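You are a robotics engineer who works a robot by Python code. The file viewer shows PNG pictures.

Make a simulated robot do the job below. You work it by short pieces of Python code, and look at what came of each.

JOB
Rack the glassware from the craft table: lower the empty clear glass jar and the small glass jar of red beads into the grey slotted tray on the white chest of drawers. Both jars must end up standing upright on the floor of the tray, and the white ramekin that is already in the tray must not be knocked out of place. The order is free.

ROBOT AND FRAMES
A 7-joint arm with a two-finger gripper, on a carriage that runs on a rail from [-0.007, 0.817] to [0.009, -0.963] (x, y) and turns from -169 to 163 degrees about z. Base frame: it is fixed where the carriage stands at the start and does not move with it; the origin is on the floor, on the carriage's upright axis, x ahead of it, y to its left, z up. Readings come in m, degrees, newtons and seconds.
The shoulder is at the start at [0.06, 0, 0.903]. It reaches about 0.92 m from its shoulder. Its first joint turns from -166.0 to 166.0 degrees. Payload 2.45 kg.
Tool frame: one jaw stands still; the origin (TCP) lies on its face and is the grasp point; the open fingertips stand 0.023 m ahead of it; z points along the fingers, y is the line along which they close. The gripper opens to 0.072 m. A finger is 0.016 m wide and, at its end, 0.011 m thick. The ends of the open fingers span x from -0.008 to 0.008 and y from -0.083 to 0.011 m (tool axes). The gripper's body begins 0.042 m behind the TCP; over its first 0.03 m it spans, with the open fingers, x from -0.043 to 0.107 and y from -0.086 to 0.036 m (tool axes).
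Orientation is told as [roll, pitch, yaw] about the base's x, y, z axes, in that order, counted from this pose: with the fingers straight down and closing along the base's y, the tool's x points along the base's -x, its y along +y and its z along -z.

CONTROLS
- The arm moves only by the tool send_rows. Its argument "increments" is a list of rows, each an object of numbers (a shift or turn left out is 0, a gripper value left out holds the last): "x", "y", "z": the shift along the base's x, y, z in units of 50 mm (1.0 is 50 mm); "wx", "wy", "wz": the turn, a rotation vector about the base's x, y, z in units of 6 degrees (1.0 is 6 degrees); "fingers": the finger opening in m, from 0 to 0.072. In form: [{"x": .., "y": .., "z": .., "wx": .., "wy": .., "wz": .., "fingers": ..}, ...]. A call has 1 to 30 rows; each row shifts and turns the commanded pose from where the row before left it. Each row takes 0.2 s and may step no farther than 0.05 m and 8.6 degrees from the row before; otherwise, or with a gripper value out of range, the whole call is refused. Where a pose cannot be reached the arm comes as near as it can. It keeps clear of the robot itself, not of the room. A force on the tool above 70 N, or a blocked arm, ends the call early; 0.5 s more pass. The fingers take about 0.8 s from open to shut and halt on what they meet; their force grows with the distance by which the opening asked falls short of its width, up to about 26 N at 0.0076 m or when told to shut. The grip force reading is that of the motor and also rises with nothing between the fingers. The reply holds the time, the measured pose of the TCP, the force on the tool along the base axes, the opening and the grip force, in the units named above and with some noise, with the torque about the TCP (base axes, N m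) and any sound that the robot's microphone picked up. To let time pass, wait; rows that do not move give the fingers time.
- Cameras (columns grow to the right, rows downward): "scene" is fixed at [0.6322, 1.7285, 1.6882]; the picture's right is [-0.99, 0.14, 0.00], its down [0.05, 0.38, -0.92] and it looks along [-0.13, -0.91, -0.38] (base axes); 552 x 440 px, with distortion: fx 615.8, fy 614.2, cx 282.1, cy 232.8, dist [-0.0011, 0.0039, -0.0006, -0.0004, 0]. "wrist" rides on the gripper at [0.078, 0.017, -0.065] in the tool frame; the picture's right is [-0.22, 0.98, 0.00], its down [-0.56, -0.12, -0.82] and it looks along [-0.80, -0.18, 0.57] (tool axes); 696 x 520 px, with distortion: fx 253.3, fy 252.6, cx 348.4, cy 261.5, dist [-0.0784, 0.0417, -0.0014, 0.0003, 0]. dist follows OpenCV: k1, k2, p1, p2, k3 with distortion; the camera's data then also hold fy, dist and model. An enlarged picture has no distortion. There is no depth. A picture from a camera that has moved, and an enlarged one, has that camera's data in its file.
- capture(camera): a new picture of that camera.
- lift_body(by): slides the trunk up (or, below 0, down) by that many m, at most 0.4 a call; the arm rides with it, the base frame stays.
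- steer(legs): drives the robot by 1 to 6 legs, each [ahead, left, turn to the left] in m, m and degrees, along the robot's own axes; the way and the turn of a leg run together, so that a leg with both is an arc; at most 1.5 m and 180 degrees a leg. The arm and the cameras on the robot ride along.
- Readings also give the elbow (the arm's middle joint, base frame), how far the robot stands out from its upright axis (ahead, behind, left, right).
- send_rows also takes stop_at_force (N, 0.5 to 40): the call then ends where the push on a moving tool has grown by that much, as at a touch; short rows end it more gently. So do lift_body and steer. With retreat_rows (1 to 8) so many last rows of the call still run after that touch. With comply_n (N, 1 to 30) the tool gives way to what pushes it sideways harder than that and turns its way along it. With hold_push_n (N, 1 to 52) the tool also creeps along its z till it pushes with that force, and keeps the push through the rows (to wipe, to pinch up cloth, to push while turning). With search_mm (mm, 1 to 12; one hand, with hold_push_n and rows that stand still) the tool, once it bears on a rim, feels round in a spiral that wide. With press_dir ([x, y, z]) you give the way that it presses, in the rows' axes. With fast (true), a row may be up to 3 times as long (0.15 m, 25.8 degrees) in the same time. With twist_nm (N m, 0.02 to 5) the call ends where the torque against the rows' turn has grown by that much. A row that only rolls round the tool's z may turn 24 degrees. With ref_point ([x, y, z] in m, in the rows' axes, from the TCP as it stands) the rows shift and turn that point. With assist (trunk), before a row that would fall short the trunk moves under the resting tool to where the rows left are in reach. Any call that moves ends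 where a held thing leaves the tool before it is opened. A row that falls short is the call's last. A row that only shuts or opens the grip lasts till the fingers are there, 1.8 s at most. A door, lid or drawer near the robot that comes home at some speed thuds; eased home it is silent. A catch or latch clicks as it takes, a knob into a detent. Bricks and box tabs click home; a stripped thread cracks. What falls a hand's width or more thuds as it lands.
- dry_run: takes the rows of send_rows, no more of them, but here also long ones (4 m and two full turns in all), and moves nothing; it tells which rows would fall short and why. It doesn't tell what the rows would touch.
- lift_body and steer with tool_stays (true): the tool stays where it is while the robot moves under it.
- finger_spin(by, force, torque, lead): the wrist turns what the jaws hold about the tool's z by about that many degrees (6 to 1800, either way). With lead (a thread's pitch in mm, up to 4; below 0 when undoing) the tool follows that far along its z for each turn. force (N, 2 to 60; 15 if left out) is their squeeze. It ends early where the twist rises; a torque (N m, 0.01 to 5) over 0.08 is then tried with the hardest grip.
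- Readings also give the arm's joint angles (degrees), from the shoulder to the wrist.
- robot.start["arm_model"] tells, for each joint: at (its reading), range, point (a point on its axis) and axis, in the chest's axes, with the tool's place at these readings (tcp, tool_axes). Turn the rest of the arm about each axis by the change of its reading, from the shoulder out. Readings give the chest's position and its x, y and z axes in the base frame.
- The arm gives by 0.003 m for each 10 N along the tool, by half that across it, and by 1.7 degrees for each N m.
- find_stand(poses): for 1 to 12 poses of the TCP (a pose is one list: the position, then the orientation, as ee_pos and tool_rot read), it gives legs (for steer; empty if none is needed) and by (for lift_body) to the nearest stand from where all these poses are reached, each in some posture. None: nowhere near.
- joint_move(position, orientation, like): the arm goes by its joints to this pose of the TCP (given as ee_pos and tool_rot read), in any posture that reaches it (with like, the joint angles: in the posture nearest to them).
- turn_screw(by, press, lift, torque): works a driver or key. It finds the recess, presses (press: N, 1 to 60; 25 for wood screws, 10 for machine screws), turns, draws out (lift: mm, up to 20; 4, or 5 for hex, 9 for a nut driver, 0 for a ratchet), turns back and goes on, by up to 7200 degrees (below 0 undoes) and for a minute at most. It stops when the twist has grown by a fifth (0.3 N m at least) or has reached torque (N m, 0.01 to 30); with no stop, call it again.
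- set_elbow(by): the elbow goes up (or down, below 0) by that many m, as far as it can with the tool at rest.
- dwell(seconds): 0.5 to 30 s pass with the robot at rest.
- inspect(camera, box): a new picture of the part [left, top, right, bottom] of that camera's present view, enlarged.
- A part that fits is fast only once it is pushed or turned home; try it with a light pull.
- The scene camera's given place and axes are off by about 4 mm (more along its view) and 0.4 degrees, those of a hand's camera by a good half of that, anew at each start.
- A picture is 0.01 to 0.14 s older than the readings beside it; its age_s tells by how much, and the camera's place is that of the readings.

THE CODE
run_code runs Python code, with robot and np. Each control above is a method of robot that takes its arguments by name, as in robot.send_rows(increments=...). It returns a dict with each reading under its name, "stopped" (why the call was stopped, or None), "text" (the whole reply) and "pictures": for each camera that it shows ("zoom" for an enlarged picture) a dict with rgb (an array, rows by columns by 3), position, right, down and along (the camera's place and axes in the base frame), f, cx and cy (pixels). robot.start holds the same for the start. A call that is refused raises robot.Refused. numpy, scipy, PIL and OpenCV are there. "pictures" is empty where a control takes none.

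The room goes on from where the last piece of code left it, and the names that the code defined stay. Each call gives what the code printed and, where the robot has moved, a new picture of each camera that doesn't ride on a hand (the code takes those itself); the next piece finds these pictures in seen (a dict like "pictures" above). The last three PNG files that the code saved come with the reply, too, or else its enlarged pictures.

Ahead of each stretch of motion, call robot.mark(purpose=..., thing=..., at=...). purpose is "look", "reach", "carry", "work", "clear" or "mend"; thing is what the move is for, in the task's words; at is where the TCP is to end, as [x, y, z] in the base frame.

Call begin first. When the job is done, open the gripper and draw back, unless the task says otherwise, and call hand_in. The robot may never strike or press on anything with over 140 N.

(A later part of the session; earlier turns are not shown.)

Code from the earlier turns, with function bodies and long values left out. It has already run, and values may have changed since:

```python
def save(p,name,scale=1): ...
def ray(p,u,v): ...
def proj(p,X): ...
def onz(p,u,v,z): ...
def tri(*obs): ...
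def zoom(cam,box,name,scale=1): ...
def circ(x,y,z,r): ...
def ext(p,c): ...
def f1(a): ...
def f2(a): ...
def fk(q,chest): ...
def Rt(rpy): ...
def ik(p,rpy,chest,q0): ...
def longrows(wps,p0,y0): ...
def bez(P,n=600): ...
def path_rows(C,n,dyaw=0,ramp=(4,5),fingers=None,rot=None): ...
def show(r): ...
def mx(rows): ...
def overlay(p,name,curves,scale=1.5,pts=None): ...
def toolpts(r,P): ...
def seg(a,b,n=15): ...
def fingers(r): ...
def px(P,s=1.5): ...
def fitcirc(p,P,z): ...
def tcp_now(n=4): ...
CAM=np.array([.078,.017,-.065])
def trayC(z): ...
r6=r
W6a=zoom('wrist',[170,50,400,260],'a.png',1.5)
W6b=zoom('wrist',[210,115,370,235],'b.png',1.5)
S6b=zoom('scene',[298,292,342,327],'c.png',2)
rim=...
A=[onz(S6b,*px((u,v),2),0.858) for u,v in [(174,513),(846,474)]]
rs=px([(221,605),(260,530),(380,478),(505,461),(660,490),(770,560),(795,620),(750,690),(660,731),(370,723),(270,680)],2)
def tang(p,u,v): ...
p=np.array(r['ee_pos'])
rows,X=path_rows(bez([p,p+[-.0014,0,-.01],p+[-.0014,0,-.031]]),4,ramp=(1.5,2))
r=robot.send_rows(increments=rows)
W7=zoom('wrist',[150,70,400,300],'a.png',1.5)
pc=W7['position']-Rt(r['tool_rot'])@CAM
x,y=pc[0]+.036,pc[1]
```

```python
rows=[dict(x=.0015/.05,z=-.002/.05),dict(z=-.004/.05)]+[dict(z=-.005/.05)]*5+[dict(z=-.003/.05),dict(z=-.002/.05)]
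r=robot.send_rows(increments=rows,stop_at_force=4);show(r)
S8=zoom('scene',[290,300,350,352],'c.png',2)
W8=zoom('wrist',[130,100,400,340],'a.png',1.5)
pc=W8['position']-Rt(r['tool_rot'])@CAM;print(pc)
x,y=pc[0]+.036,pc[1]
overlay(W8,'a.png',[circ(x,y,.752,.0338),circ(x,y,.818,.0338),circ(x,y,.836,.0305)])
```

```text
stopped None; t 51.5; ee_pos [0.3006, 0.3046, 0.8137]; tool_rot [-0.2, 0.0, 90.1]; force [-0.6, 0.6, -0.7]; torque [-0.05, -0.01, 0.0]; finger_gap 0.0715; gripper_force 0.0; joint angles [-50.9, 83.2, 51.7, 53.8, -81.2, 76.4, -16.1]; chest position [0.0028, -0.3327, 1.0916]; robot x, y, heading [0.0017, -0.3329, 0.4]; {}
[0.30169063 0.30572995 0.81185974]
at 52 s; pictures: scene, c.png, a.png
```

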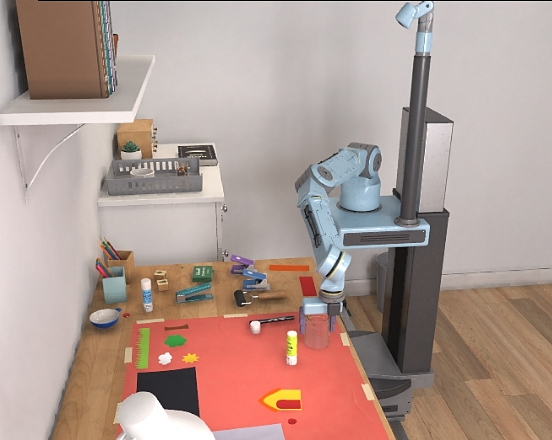

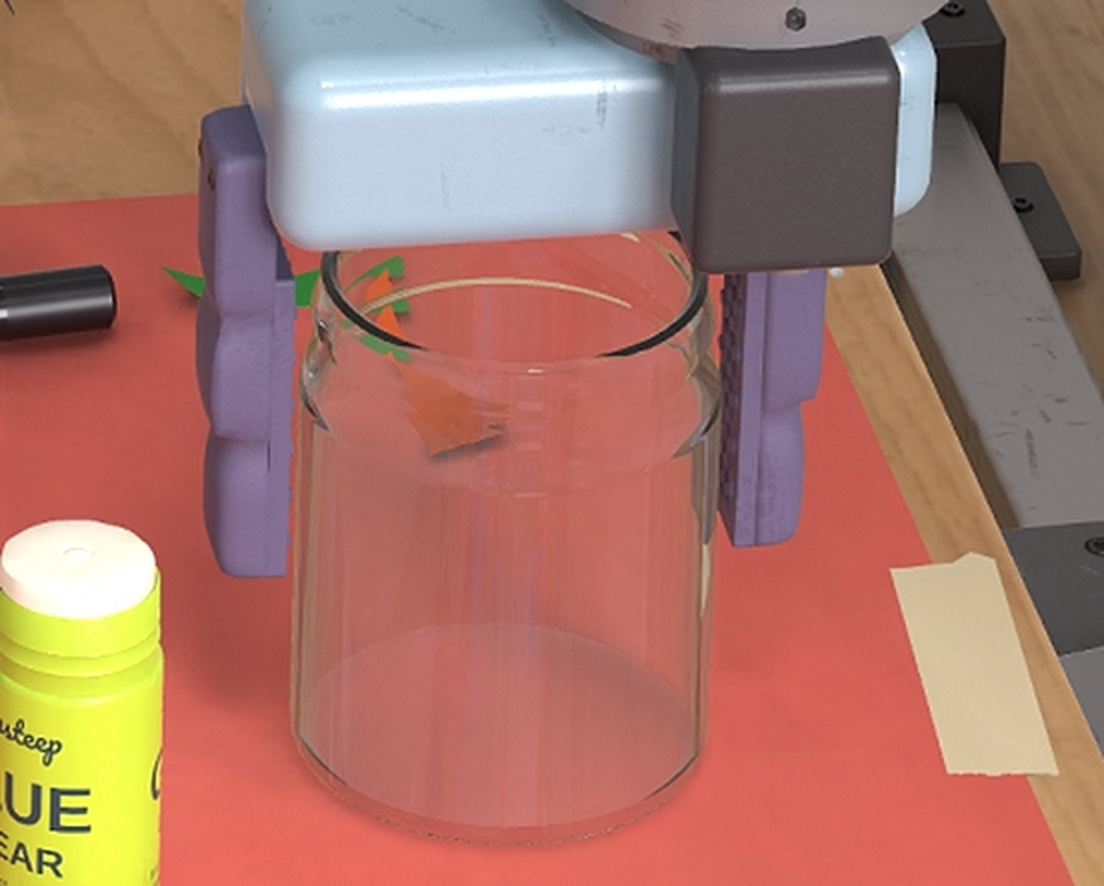

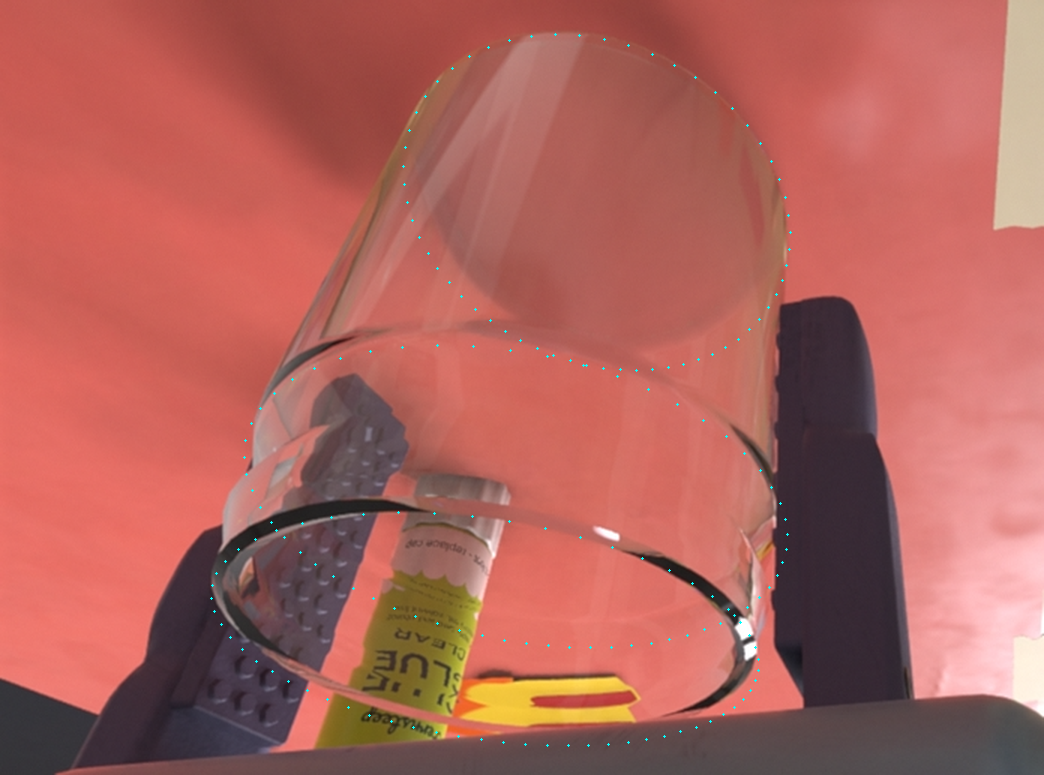

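```python
p=np.array(r['ee_pos']); zg1=p[2]
tgt=np.array([.674,-.532,1.088])
C=np.vstack([bez([p,p+[0,0,.02]],30),bez([p+[0,0,.02],p+[0,0,.19],[.50,-.16,1.135],[.615,-.41,1.135]]),bez([[.615,-.41,1.135],[.652,-.49,1.135],[.674,-.532,1.125],tgt])])
rows,X=path_rows(C,30,ramp=(5,6))
print(mx(rows),X.round(3)[[1,2,3,4,5,6,22,23,24,25,26,27,28,29,30]]); d=robot.dry_run(increments=rows)['text'];print(d)
assert mx(rows)<1 and 'every row' in d
r=robot.send_rows(increments=[dict(fingers=0.0605)]);show(r)
assert r['finger_gap']>0.063 and r['gripper_force']>12
robot.mark(purpose='carry',thing='empty clear glass jar',at=[.674,-.532,1.016])
r=robot.send_rows(increments=rows);show(r)
W9=robot.capture(camera='wrist')['pictures']['wrist']
e=r['ee_pos']
overlay(W9,'a.png',trayC(.953)+trayC(1.014)[:2]+[circ(.852,-.572,.996,.045),circ(e[0]+.034,e[1],.953,.034),circ(e[0]+.0355,e[1]+.001,e[2]-.0617,.0338)])
zoom('scene',[110,110,230,206],'b.png',1.5)
```

```text
0.862352683932604 [[ 0.301  0.305  0.818]
 [ 0.301  0.305  0.831]
 [ 0.301  0.303  0.852]
 [ 0.306  0.293  0.88 ]
 [ 0.315  0.272  0.912]
 [ 0.327  0.243  0.941]
 [ 0.591 -0.357  1.133]
 [ 0.608 -0.396  1.135]
 [ 0.627 -0.435  1.135]
 [ 0.644 -0.47   1.132]
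 [ 0.657 -0.499  1.126]
 [ 0.668 -0.519  1.116]
 [ 0.673 -0.53   1.102]
 [ 0.674 -0.532  1.092]
 [ 0.674 -0.532  1.088]]
every row is in reach
stopped None; t 52.3; ee_pos [0.3006, 0.3046, 0.8136]; tool_rot [-0.1, 0.0, 90.1]; force [0.6, -0.1, 0.5]; torque [-0.03, 0.0, 0.01]; finger_gap 0.0673; gripper_force 23.1; joint angles [-50.9, 83.2, 51.7, 53.8, -81.2, 76.4, -16.2]; chest position [0.0028, -0.3327, 1.0916]; robot x, y, heading [0.0017, -0.3329, 0.4]; {}
stopped stopped in row 7: the held thing left the tool; the commanded pose is now the measured one; t 54.2; ee_pos [0.3354, 0.2224, 0.9544]; tool_rot [-0.2, -0.1, 90.0]; force [0.1, -0.8, 0.5]; torque [0.0, 0.01, -0.02]; finger_gap 0.0593; gripper_force 0.0; joint angles [-36.2, 64.7, 55.9, 77.4, -77.2, 78.3, -13.9]; chest position [0.0032, -0.3325, 1.0926]; robot x, y, heading [0.0017, -0.3328, 0.4]; {}
at 54 s; pictures: scene, a.png, b.png
```

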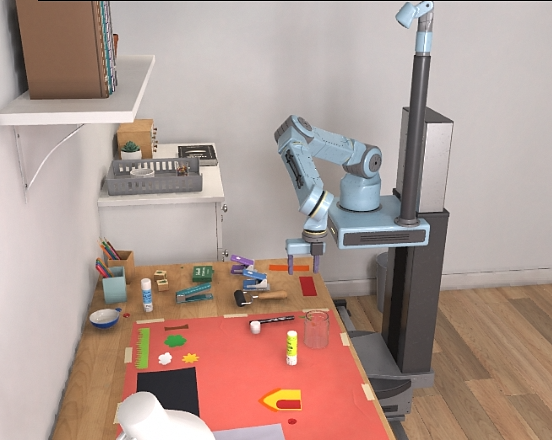

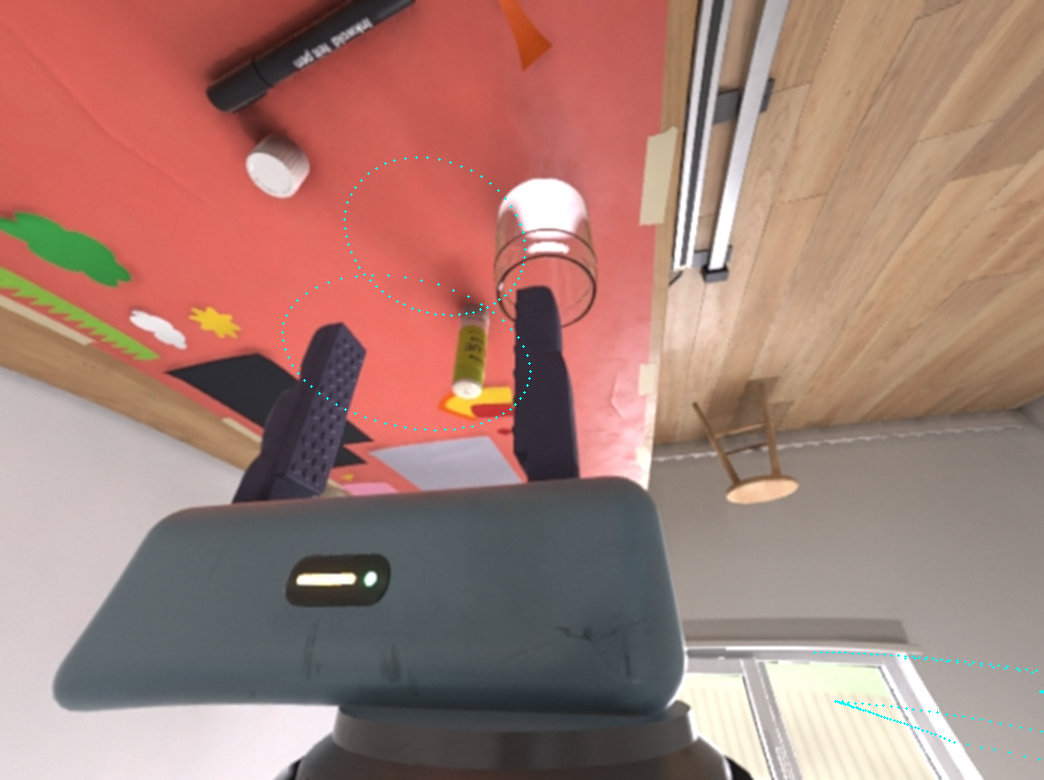

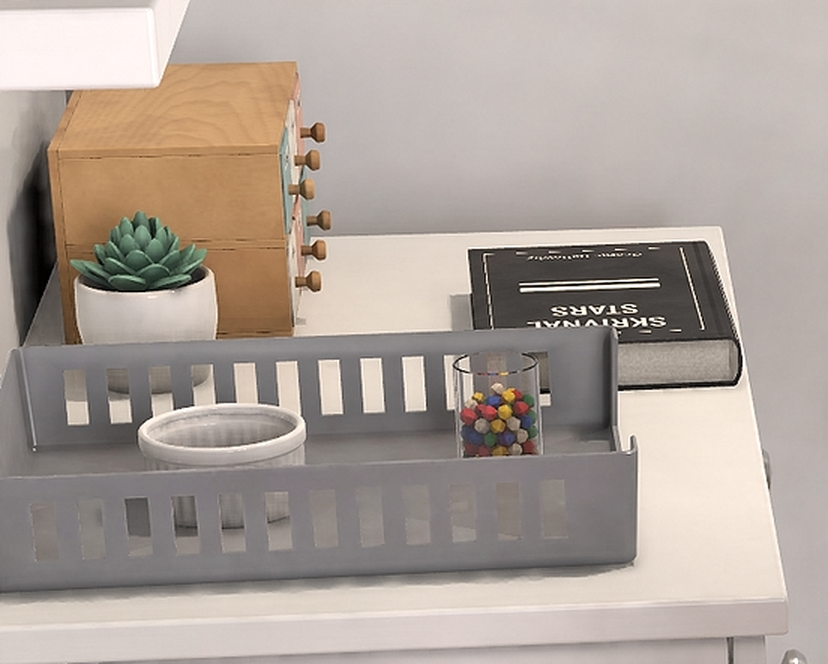

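```python
print(r['text']); r9=r
J3=zoom('scene',[295,305,345,355],'a.png',2)
W9a=zoom('wrist',[300,105,430,230],'b.png',1.5)
overlay(W9a,'b.png',[circ(.3366,.305,.752,.0338),circ(.3366,.305,.836,.0305)])
zoom('wrist',[140,170,400,350],'c.png',1.5)
```

```text
t: 54.2
ee_pos: [0.3354, 0.2224, 0.9544]
tool_rot: [-0.2, -0.1, 90.0]
force: [0.1, -0.8, 0.5]
torque: [0.0, 0.01, -0.02]
finger_gap: 0.0593
gripper_force: 0.0
joint angles: [-36.2, 64.7, 55.9, 77.4, -77.2, 78.3, -13.9]
elbow: [0.3458, -0.0844, 1.2459]
joints allow a turn about the tool's z of: [310.0, -150.0]
trunk travel left (down, up): [-0.575, 0.015]
robot x, y, heading: [0.0017, -0.3328, 0.4]
stands out: [0.426, 0.228, 1.361, 0.842]
chest position: [0.0032, -0.3325, 1.0926]
chest axes: [[1.0, 0.0, 0.0], [0.0, 1.0, 0.0002], [0.0, -0.0002, 1.0]]
stopped in row 7: the held thing left the tool; the commanded pose is now the measured one
at 54 s; pictures: a.png, b.png, c.png
```

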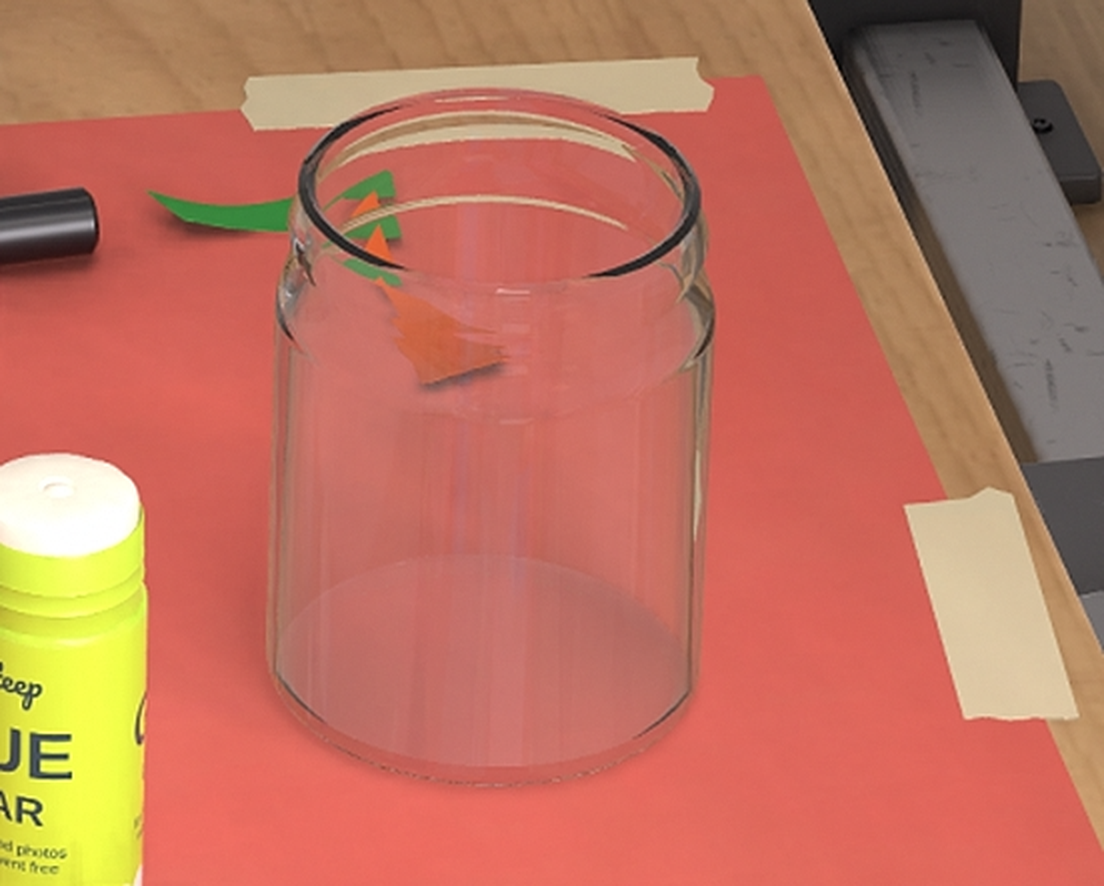

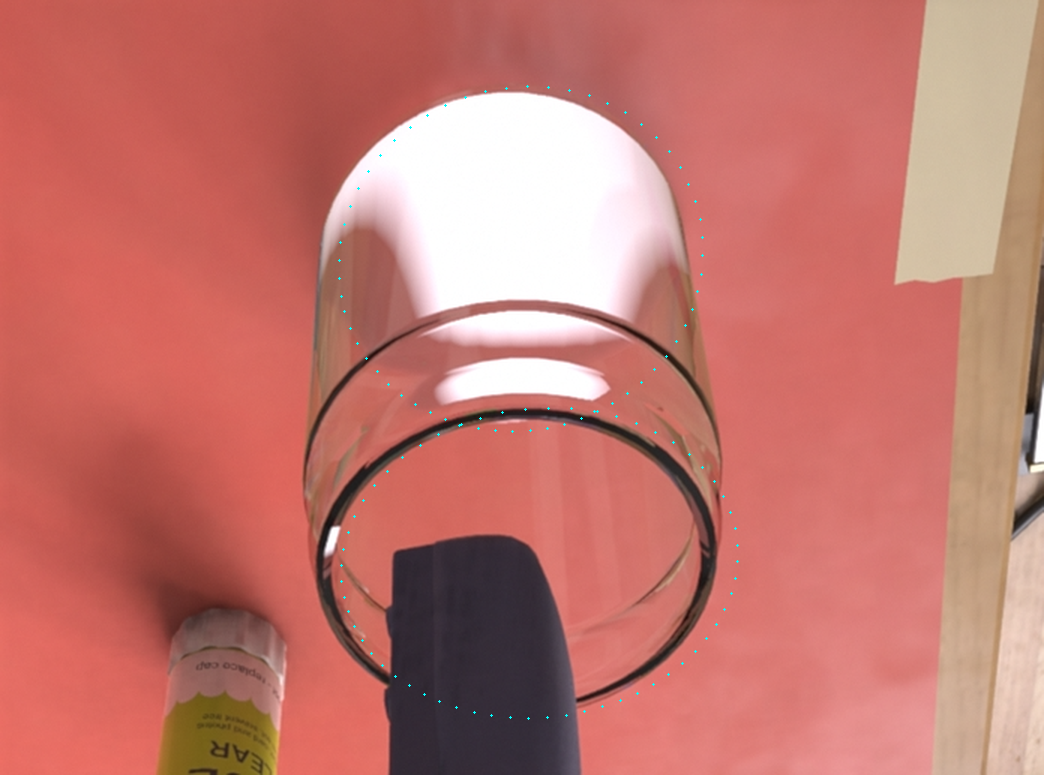

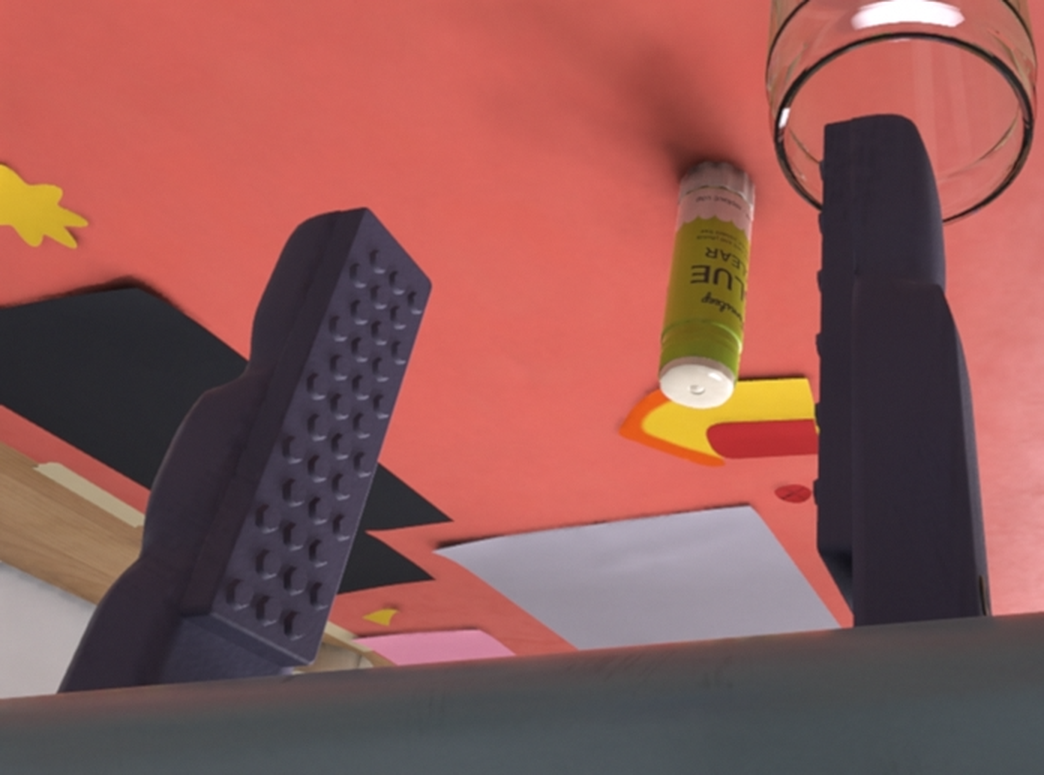

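```python
p=np.array(r['ee_pos'])
tgt=np.array([.3040,.3036,.852])
C=np.vstack([bez([p,[.318,.268,.945],[.304,.3036,.925],[.304,.3036,.885]]),bez([[.304,.3036,.885],tgt],40)])
rows,X=path_rows(C,11,ramp=(2,6),fingers=0.072,rot=[0.1,0.1,0])
print(X.round(4))
robot.mark(purpose='mend',thing='empty clear glass jar',at=[.304,.3036,.806])
r=robot.send_rows(increments=rows);show(r)
S7=zoom('scene',[295,298,341,335],'c.png',2)
W7=zoom('wrist',[150,70,400,300],'a.png',1.5)
pc=W7['position']-Rt(r['tool_rot'])@CAM;print(pc)
x,y=pc[0]+.036,pc[1]
overlay(W7,'a.png',[circ(x,y,.752,.0338),circ(x,y,.818,.0338),circ(x,y,.836,.0305)])
```

```text
[[0.3354 0.2224 0.9544]
 [0.3335 0.2274 0.9533]
 [0.3277 0.2424 0.9493]
 [0.3203 0.2618 0.942 ]
 [0.3133 0.2798 0.9314]
 [0.3076 0.2945 0.9161]
 [0.3045 0.3023 0.8978]
 [0.304  0.3036 0.8814]
 [0.304  0.3036 0.8685]
 [0.304  0.3036 0.8594]
 [0.304  0.3036 0.8538]
 [0.304  0.3036 0.852 ]]
stopped None; t 56.8; ee_pos [0.3042, 0.3044, 0.8526]; tool_rot [-0.2, -0.1, 90.0]; force [-0.3, -0.6, -0.3]; torque [0.02, 0.02, 0.0]; finger_gap 0.0716; gripper_force 0.0; joint angles [-50.4, 79.2, 51.3, 55.3, -79.1, 78.5, -17.4]; chest position [0.0016, -0.3323, 1.0908]; robot x, y, heading [0.0017, -0.3329, 0.4]; {}
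[0.30452679 0.30671322 0.85089597]
at 57 s; pictures: scene, c.png, a.png
```

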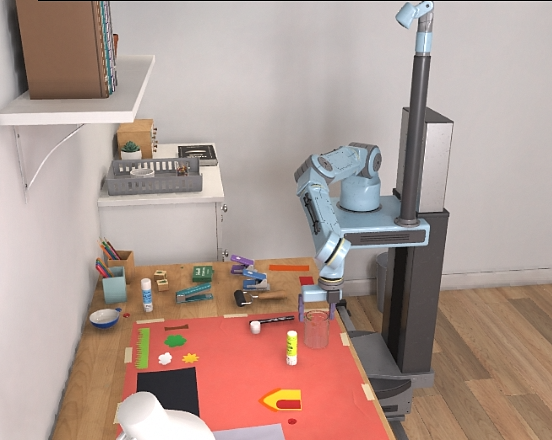

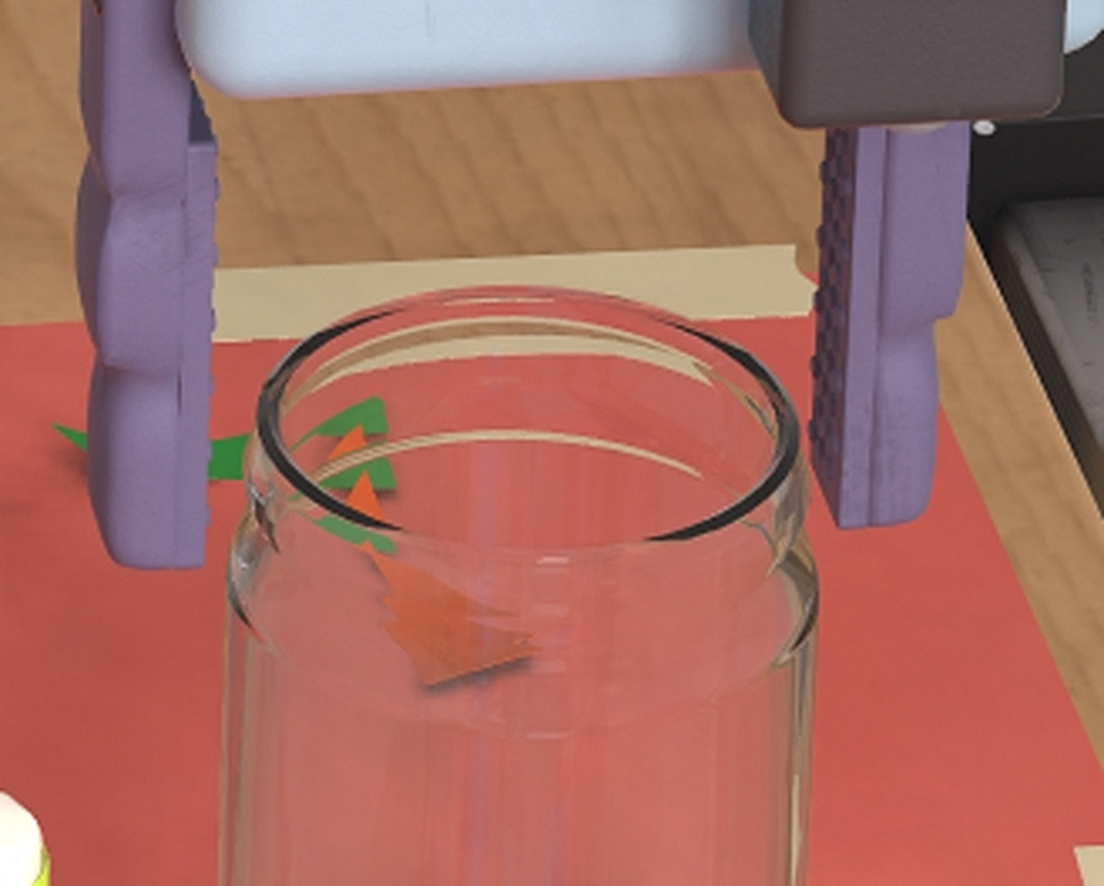

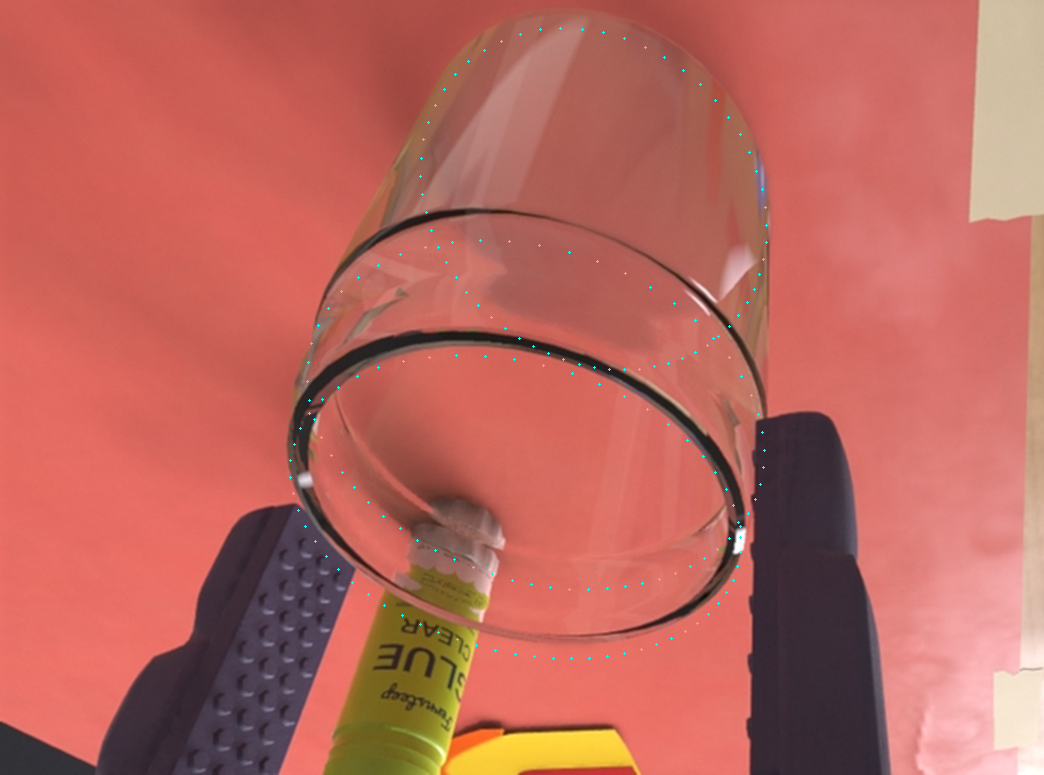

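```python
rim=px([(288,440),(305,388),(360,347),(450,330),(550,341),(640,377),(710,437),(747,520),(735,575),(690,618),(570,640),(440,618),(350,565),(305,510)])
for z in (.835,.836,.837):
    a,sd=fitcirc(W7,rim,z);print(z,a,sd,(a[:2]-pc[:2]).round(4))
rows=[dict(x=-.0012/.05,y=-.002/.05,z=-.001/.05),dict(y=-.001/.05,z=-.003/.05)]+[dict(z=-.005/.05)]*7+[dict(z=-.004/.05),dict(z=-.002/.05)]
r=robot.send_rows(increments=rows,stop_at_force=4);show(r)
S8=zoom('scene',[290,300,350,352],'c.png',2)
W8=zoom('wrist',[130,100,400,340],'a.png',1.5)
pc=W8['position']-Rt(r['tool_rot'])@CAM;print(pc)
x,y=pc[0]+.036,pc[1]
overlay(W8,'a.png',[circ(x,y,.752,.0338),circ(x,y,.818,.0338),circ(x,y,.836,.0305)])
```

```text
0.835 [0.3391 0.3041 0.0305] 0.00043 [ 0.0346 -0.0026]
0.836 [0.3385 0.3032 0.0301] 0.00042 [ 0.034  -0.0035]
0.837 [0.3378 0.3022 0.0298] 0.00041 [ 0.0333 -0.0045]
stopped None; t 59.4; ee_pos [0.3025, 0.3009, 0.8088]; tool_rot [-0.2, -0.1, 90.0]; force [0.2, -0.6, 0.4]; torque [0.0, 0.01, 0.01]; finger_gap 0.0716; gripper_force 0.0; joint angles [-50.7, 82.8, 49.9, 54.9, -79.3, 74.3, -15.5]; chest position [0.0017, -0.3324, 1.0908]; robot x, y, heading [0.0017, -0.3329, 0.4]; {}
[0.30332679 0.30151322 0.80659597]
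at 59 s; pictures: scene, c.png, a.png
```

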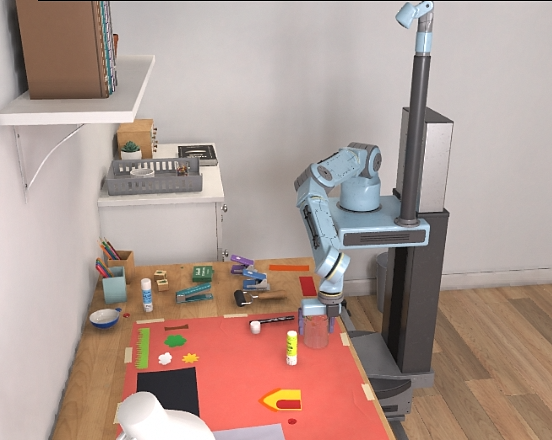

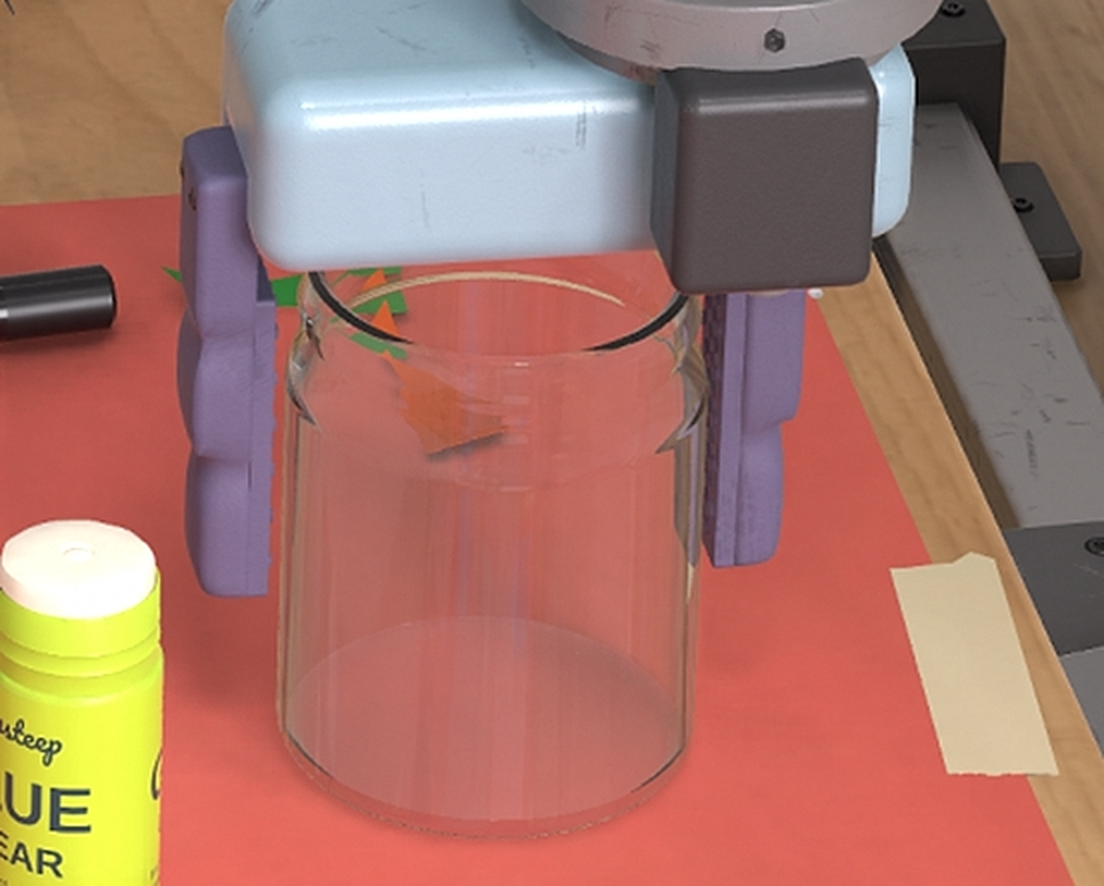

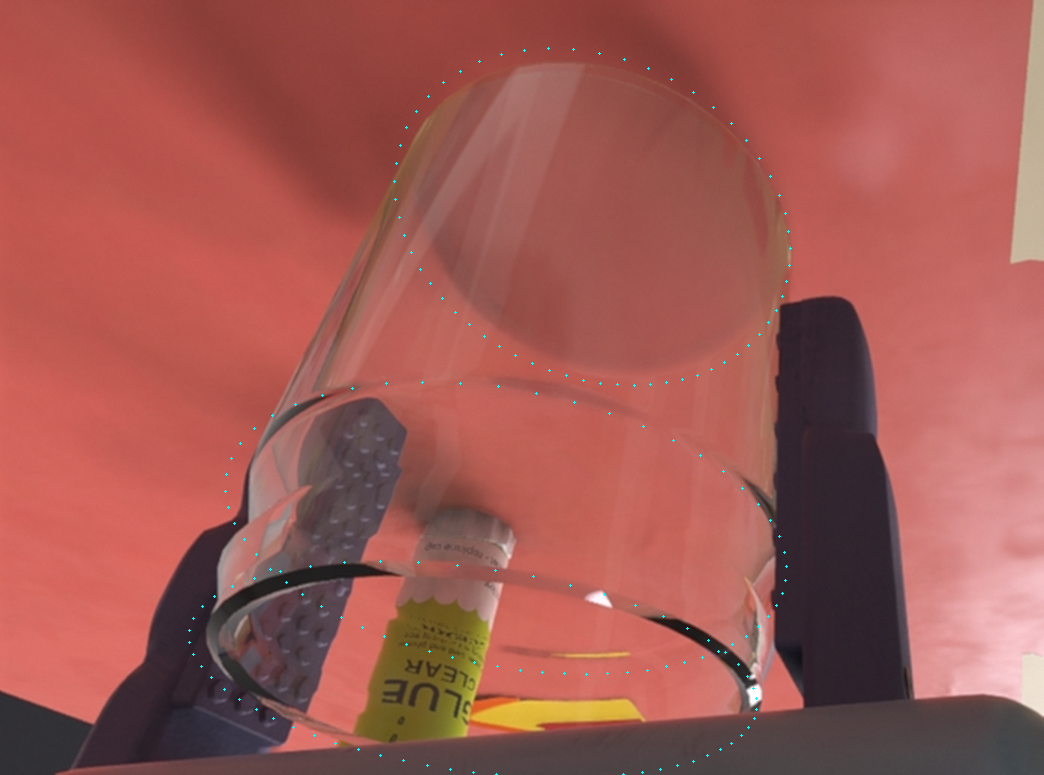

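```python
r=robot.send_rows(increments=[dict(fingers=0.0),dict(fingers=0.0)]);show(r)
zg1=r['ee_pos'][2]
Wg=zoom('wrist',[130,100,400,340],'a.png',1.2)
assert r['finger_gap']>0.063
r=robot.send_rows(increments=[dict(z=v/.05,fingers=0.0) for v in (.002,.004,.004,.002,0,0,0)]);show(r)
Wh=zoom('wrist',[130,100,400,340],'b.png',1.2)
S8=zoom('scene',[290,300,350,352],'c.png',2)
```

```text
stopped None; t 60.4; ee_pos [0.3025, 0.3014, 0.8088]; tool_rot [-0.1, -0.1, 90.0]; force [-0.2, 1.5, 0.1]; torque [-0.02, 0.02, -0.01]; finger_gap 0.0661; gripper_force 26.2; joint angles [-50.8, 82.9, 49.9, 54.7, -79.1, 74.4, -15.7]; chest position [0.0017, -0.3324, 1.0908]; robot x, y, heading [0.0017, -0.3329, 0.4]; {}
stopped None; t 61.8; ee_pos [0.3025, 0.3009, 0.8198]; tool_rot [-0.1, -0.1, 90.0]; force [0.1, -0.3, -0.8]; torque [-0.01, 0.04, 0.0]; finger_gap 0.0661; gripper_force 25.7; joint angles [-50.6, 81.7, 49.9, 55.4, -78.7, 75.0, -15.8]; chest position [0.0017, -0.3323, 1.0908]; robot x, y, heading [0.0017, -0.3329, 0.4]; {}
at 62 s; pictures: scene, a.png, b.png, c.png
```

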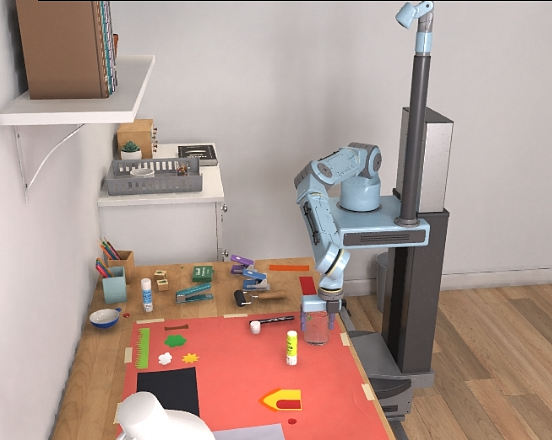

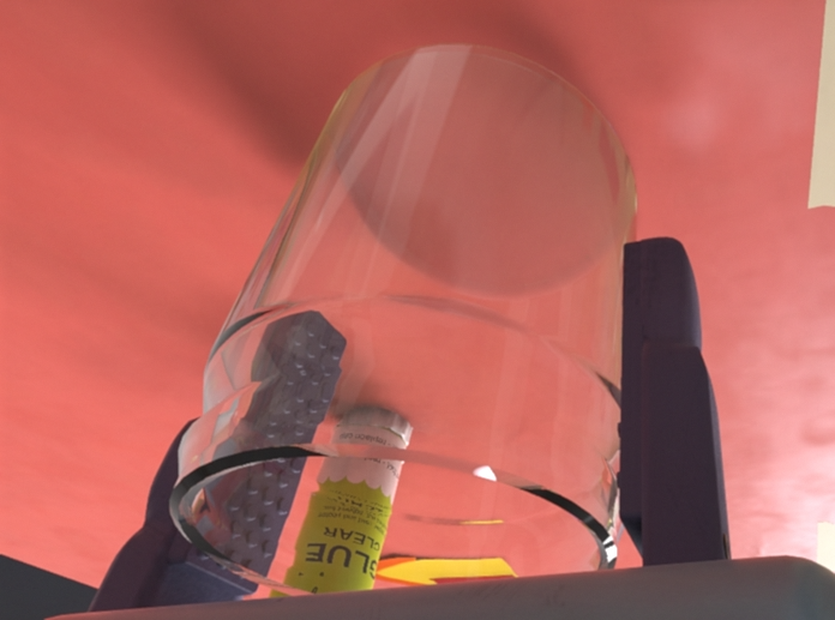

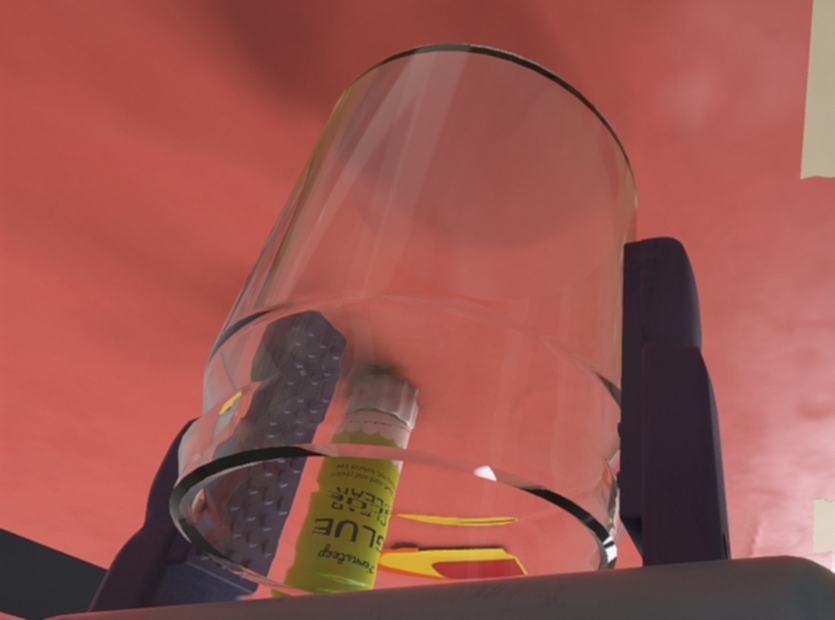

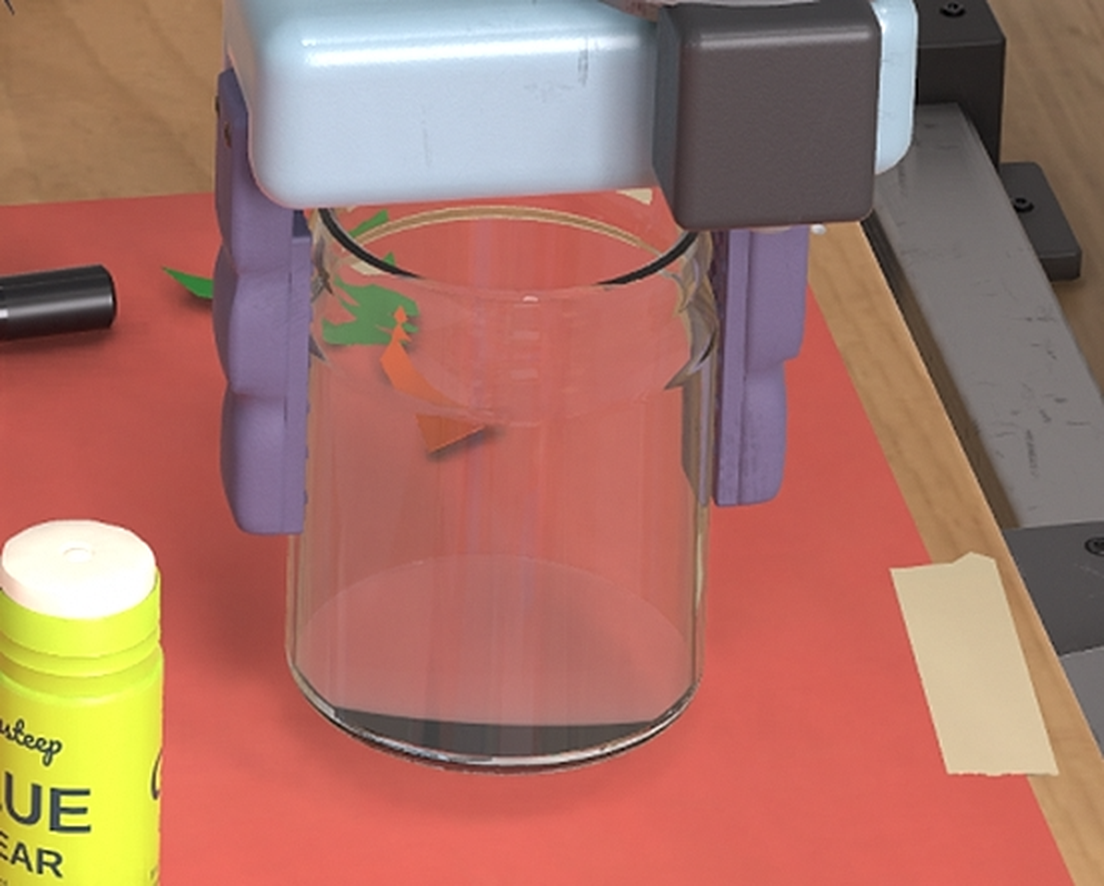

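```python
p=np.array(r['ee_pos'])
tgt=np.array([.674,-.532,1.083])
C=np.vstack([bez([p,p+[0,0,.015]],30),bez([p+[0,0,.015],p+[0,0,.18],[.50,-.16,1.128],[.615,-.41,1.128]]),bez([[.615,-.41,1.128],[.652,-.49,1.128],[.674,-.532,1.118],tgt])])
rows,X=path_rows(C,30,ramp=(7,6),fingers=0.0)
d=robot.dry_run(increments=rows)['text'];print(mx(rows),d)
assert mx(rows)<1 and 'every row' in d
robot.mark(purpose='carry',thing='empty clear glass jar',at=[.674,-.532,1.011])
r=robot.send_rows(increments=rows);show(r)
W9=robot.capture(camera='wrist')['pictures']['wrist']
e=r['ee_pos']
overlay(W9,'a.png',trayC(.953)+trayC(1.014)[:2]+[circ(.852,-.572,.996,.045),circ(e[0]+.034,e[1],.953,.034)])
zoom('wrist',[130,100,400,340],'b.png',1.2)
zoom('scene',[110,110,230,206],'c.png',1.5)
```

```text
0.8867368911605854 every row is in reach
stopped None; t 68.1; ee_pos [0.6737, -0.5329, 1.0824]; tool_rot [-0.1, -0.1, 90.0]; force [0.1, -0.5, -0.7]; torque [-0.01, 0.06, -0.01]; finger_gap 0.0661; gripper_force 26.1; joint angles [41.6, 57.6, 56.3, 62.4, -74.5, 96.2, -112.4]; chest position [0.002, -0.3329, 1.0909]; robot x, y, heading [0.0017, -0.3329, 0.4]; {}
at 68 s; pictures: scene, a.png, b.png, c.png
```

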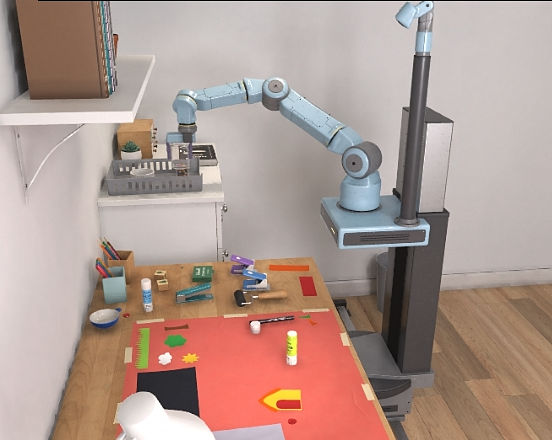

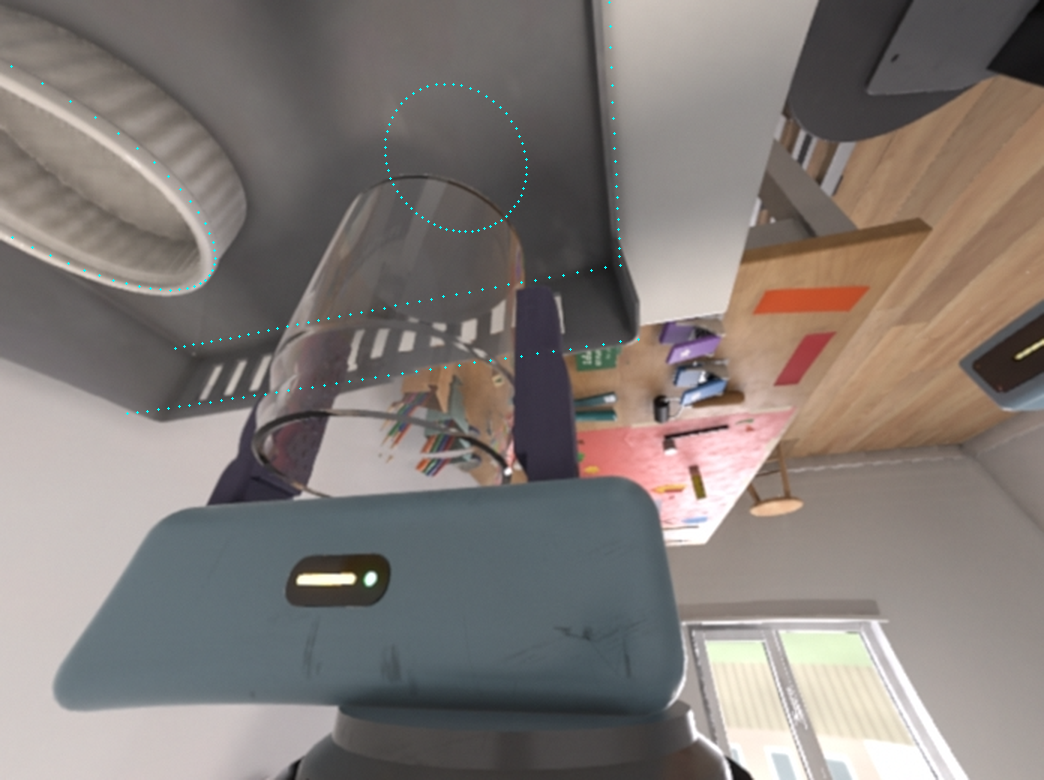

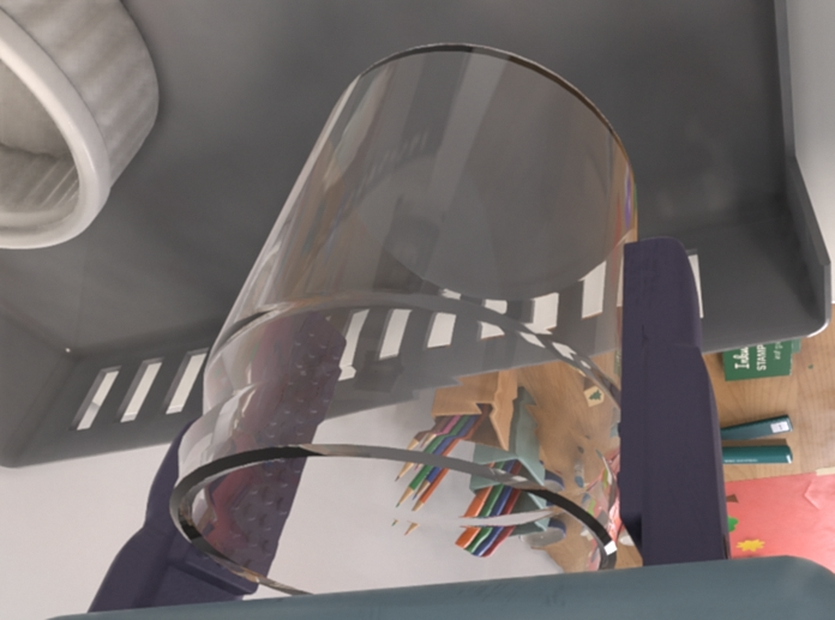

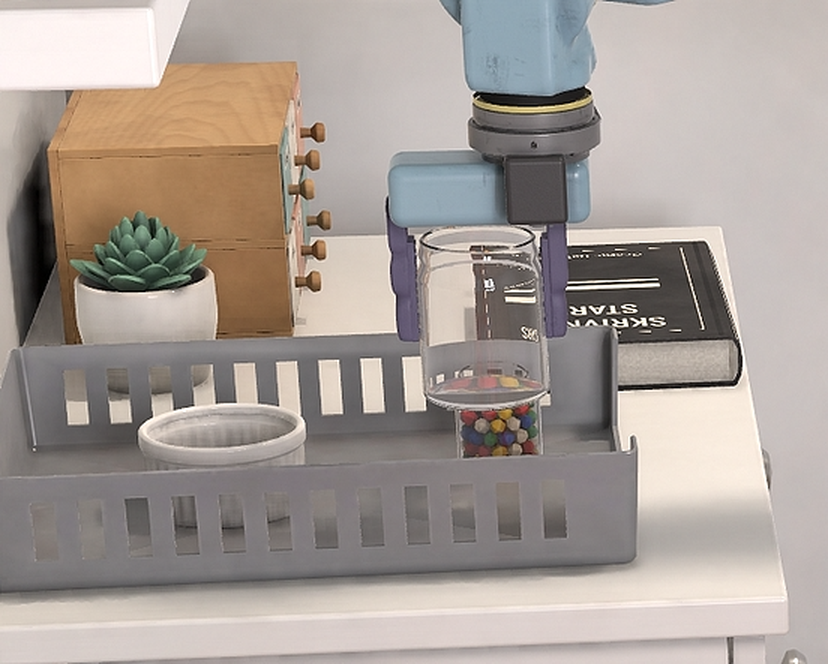

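```python
p=np.array(r['ee_pos'])
rows,X=path_rows(bez([p,[p[0],p[1],1.018]]),6,ramp=(2,3),fingers=0.0)
r=robot.send_rows(increments=rows);show(r)
assert not r['stopped'] and r['force'][2]<2
r=robot.send_rows(increments=[dict(z=-0.0012/0.05)]*12,stop_at_force=2.5);show(r)
zoom('wrist',[130,100,400,340],'a.png',1.2)
zoom('scene',[120,125,220,205],'b.png',1.5)
```

```text
stopped None; t 69.7; ee_pos [0.6756, -0.5313, 1.0185]; tool_rot [-0.1, -0.1, 90.0]; force [0.4, 0.4, -0.9]; torque [0.01, 0.02, -0.02]; finger_gap 0.0661; gripper_force 25.3; joint angles [42.7, 62.2, 56.5, 67.0, -75.9, 88.6, -105.9]; chest position [0.0023, -0.3329, 1.0914]; robot x, y, heading [0.0017, -0.3329, 0.4]; {}
stopped stopped in row 8: the force on the tool changed by as much as was asked; the commanded pose now lies on the row's line, as far along as the tool got; t 71.9; ee_pos [0.6733, -0.5318, 1.0109]; tool_rot [-0.2, -0.1, 90.0]; force [0.1, 0.6, 0.1]; torque [-0.03, 0.02, 0.03]; finger_gap 0.0661; gripper_force 26.0; joint angles [42.9, 62.6, 56.4, 67.7, -75.8, 87.6, -105.2]; chest position [0.0022, -0.3329, 1.0914]; robot x, y, heading [0.0017, -0.3329, 0.4]; {}
at 72 s; pictures: scene, a.png, b.png
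```

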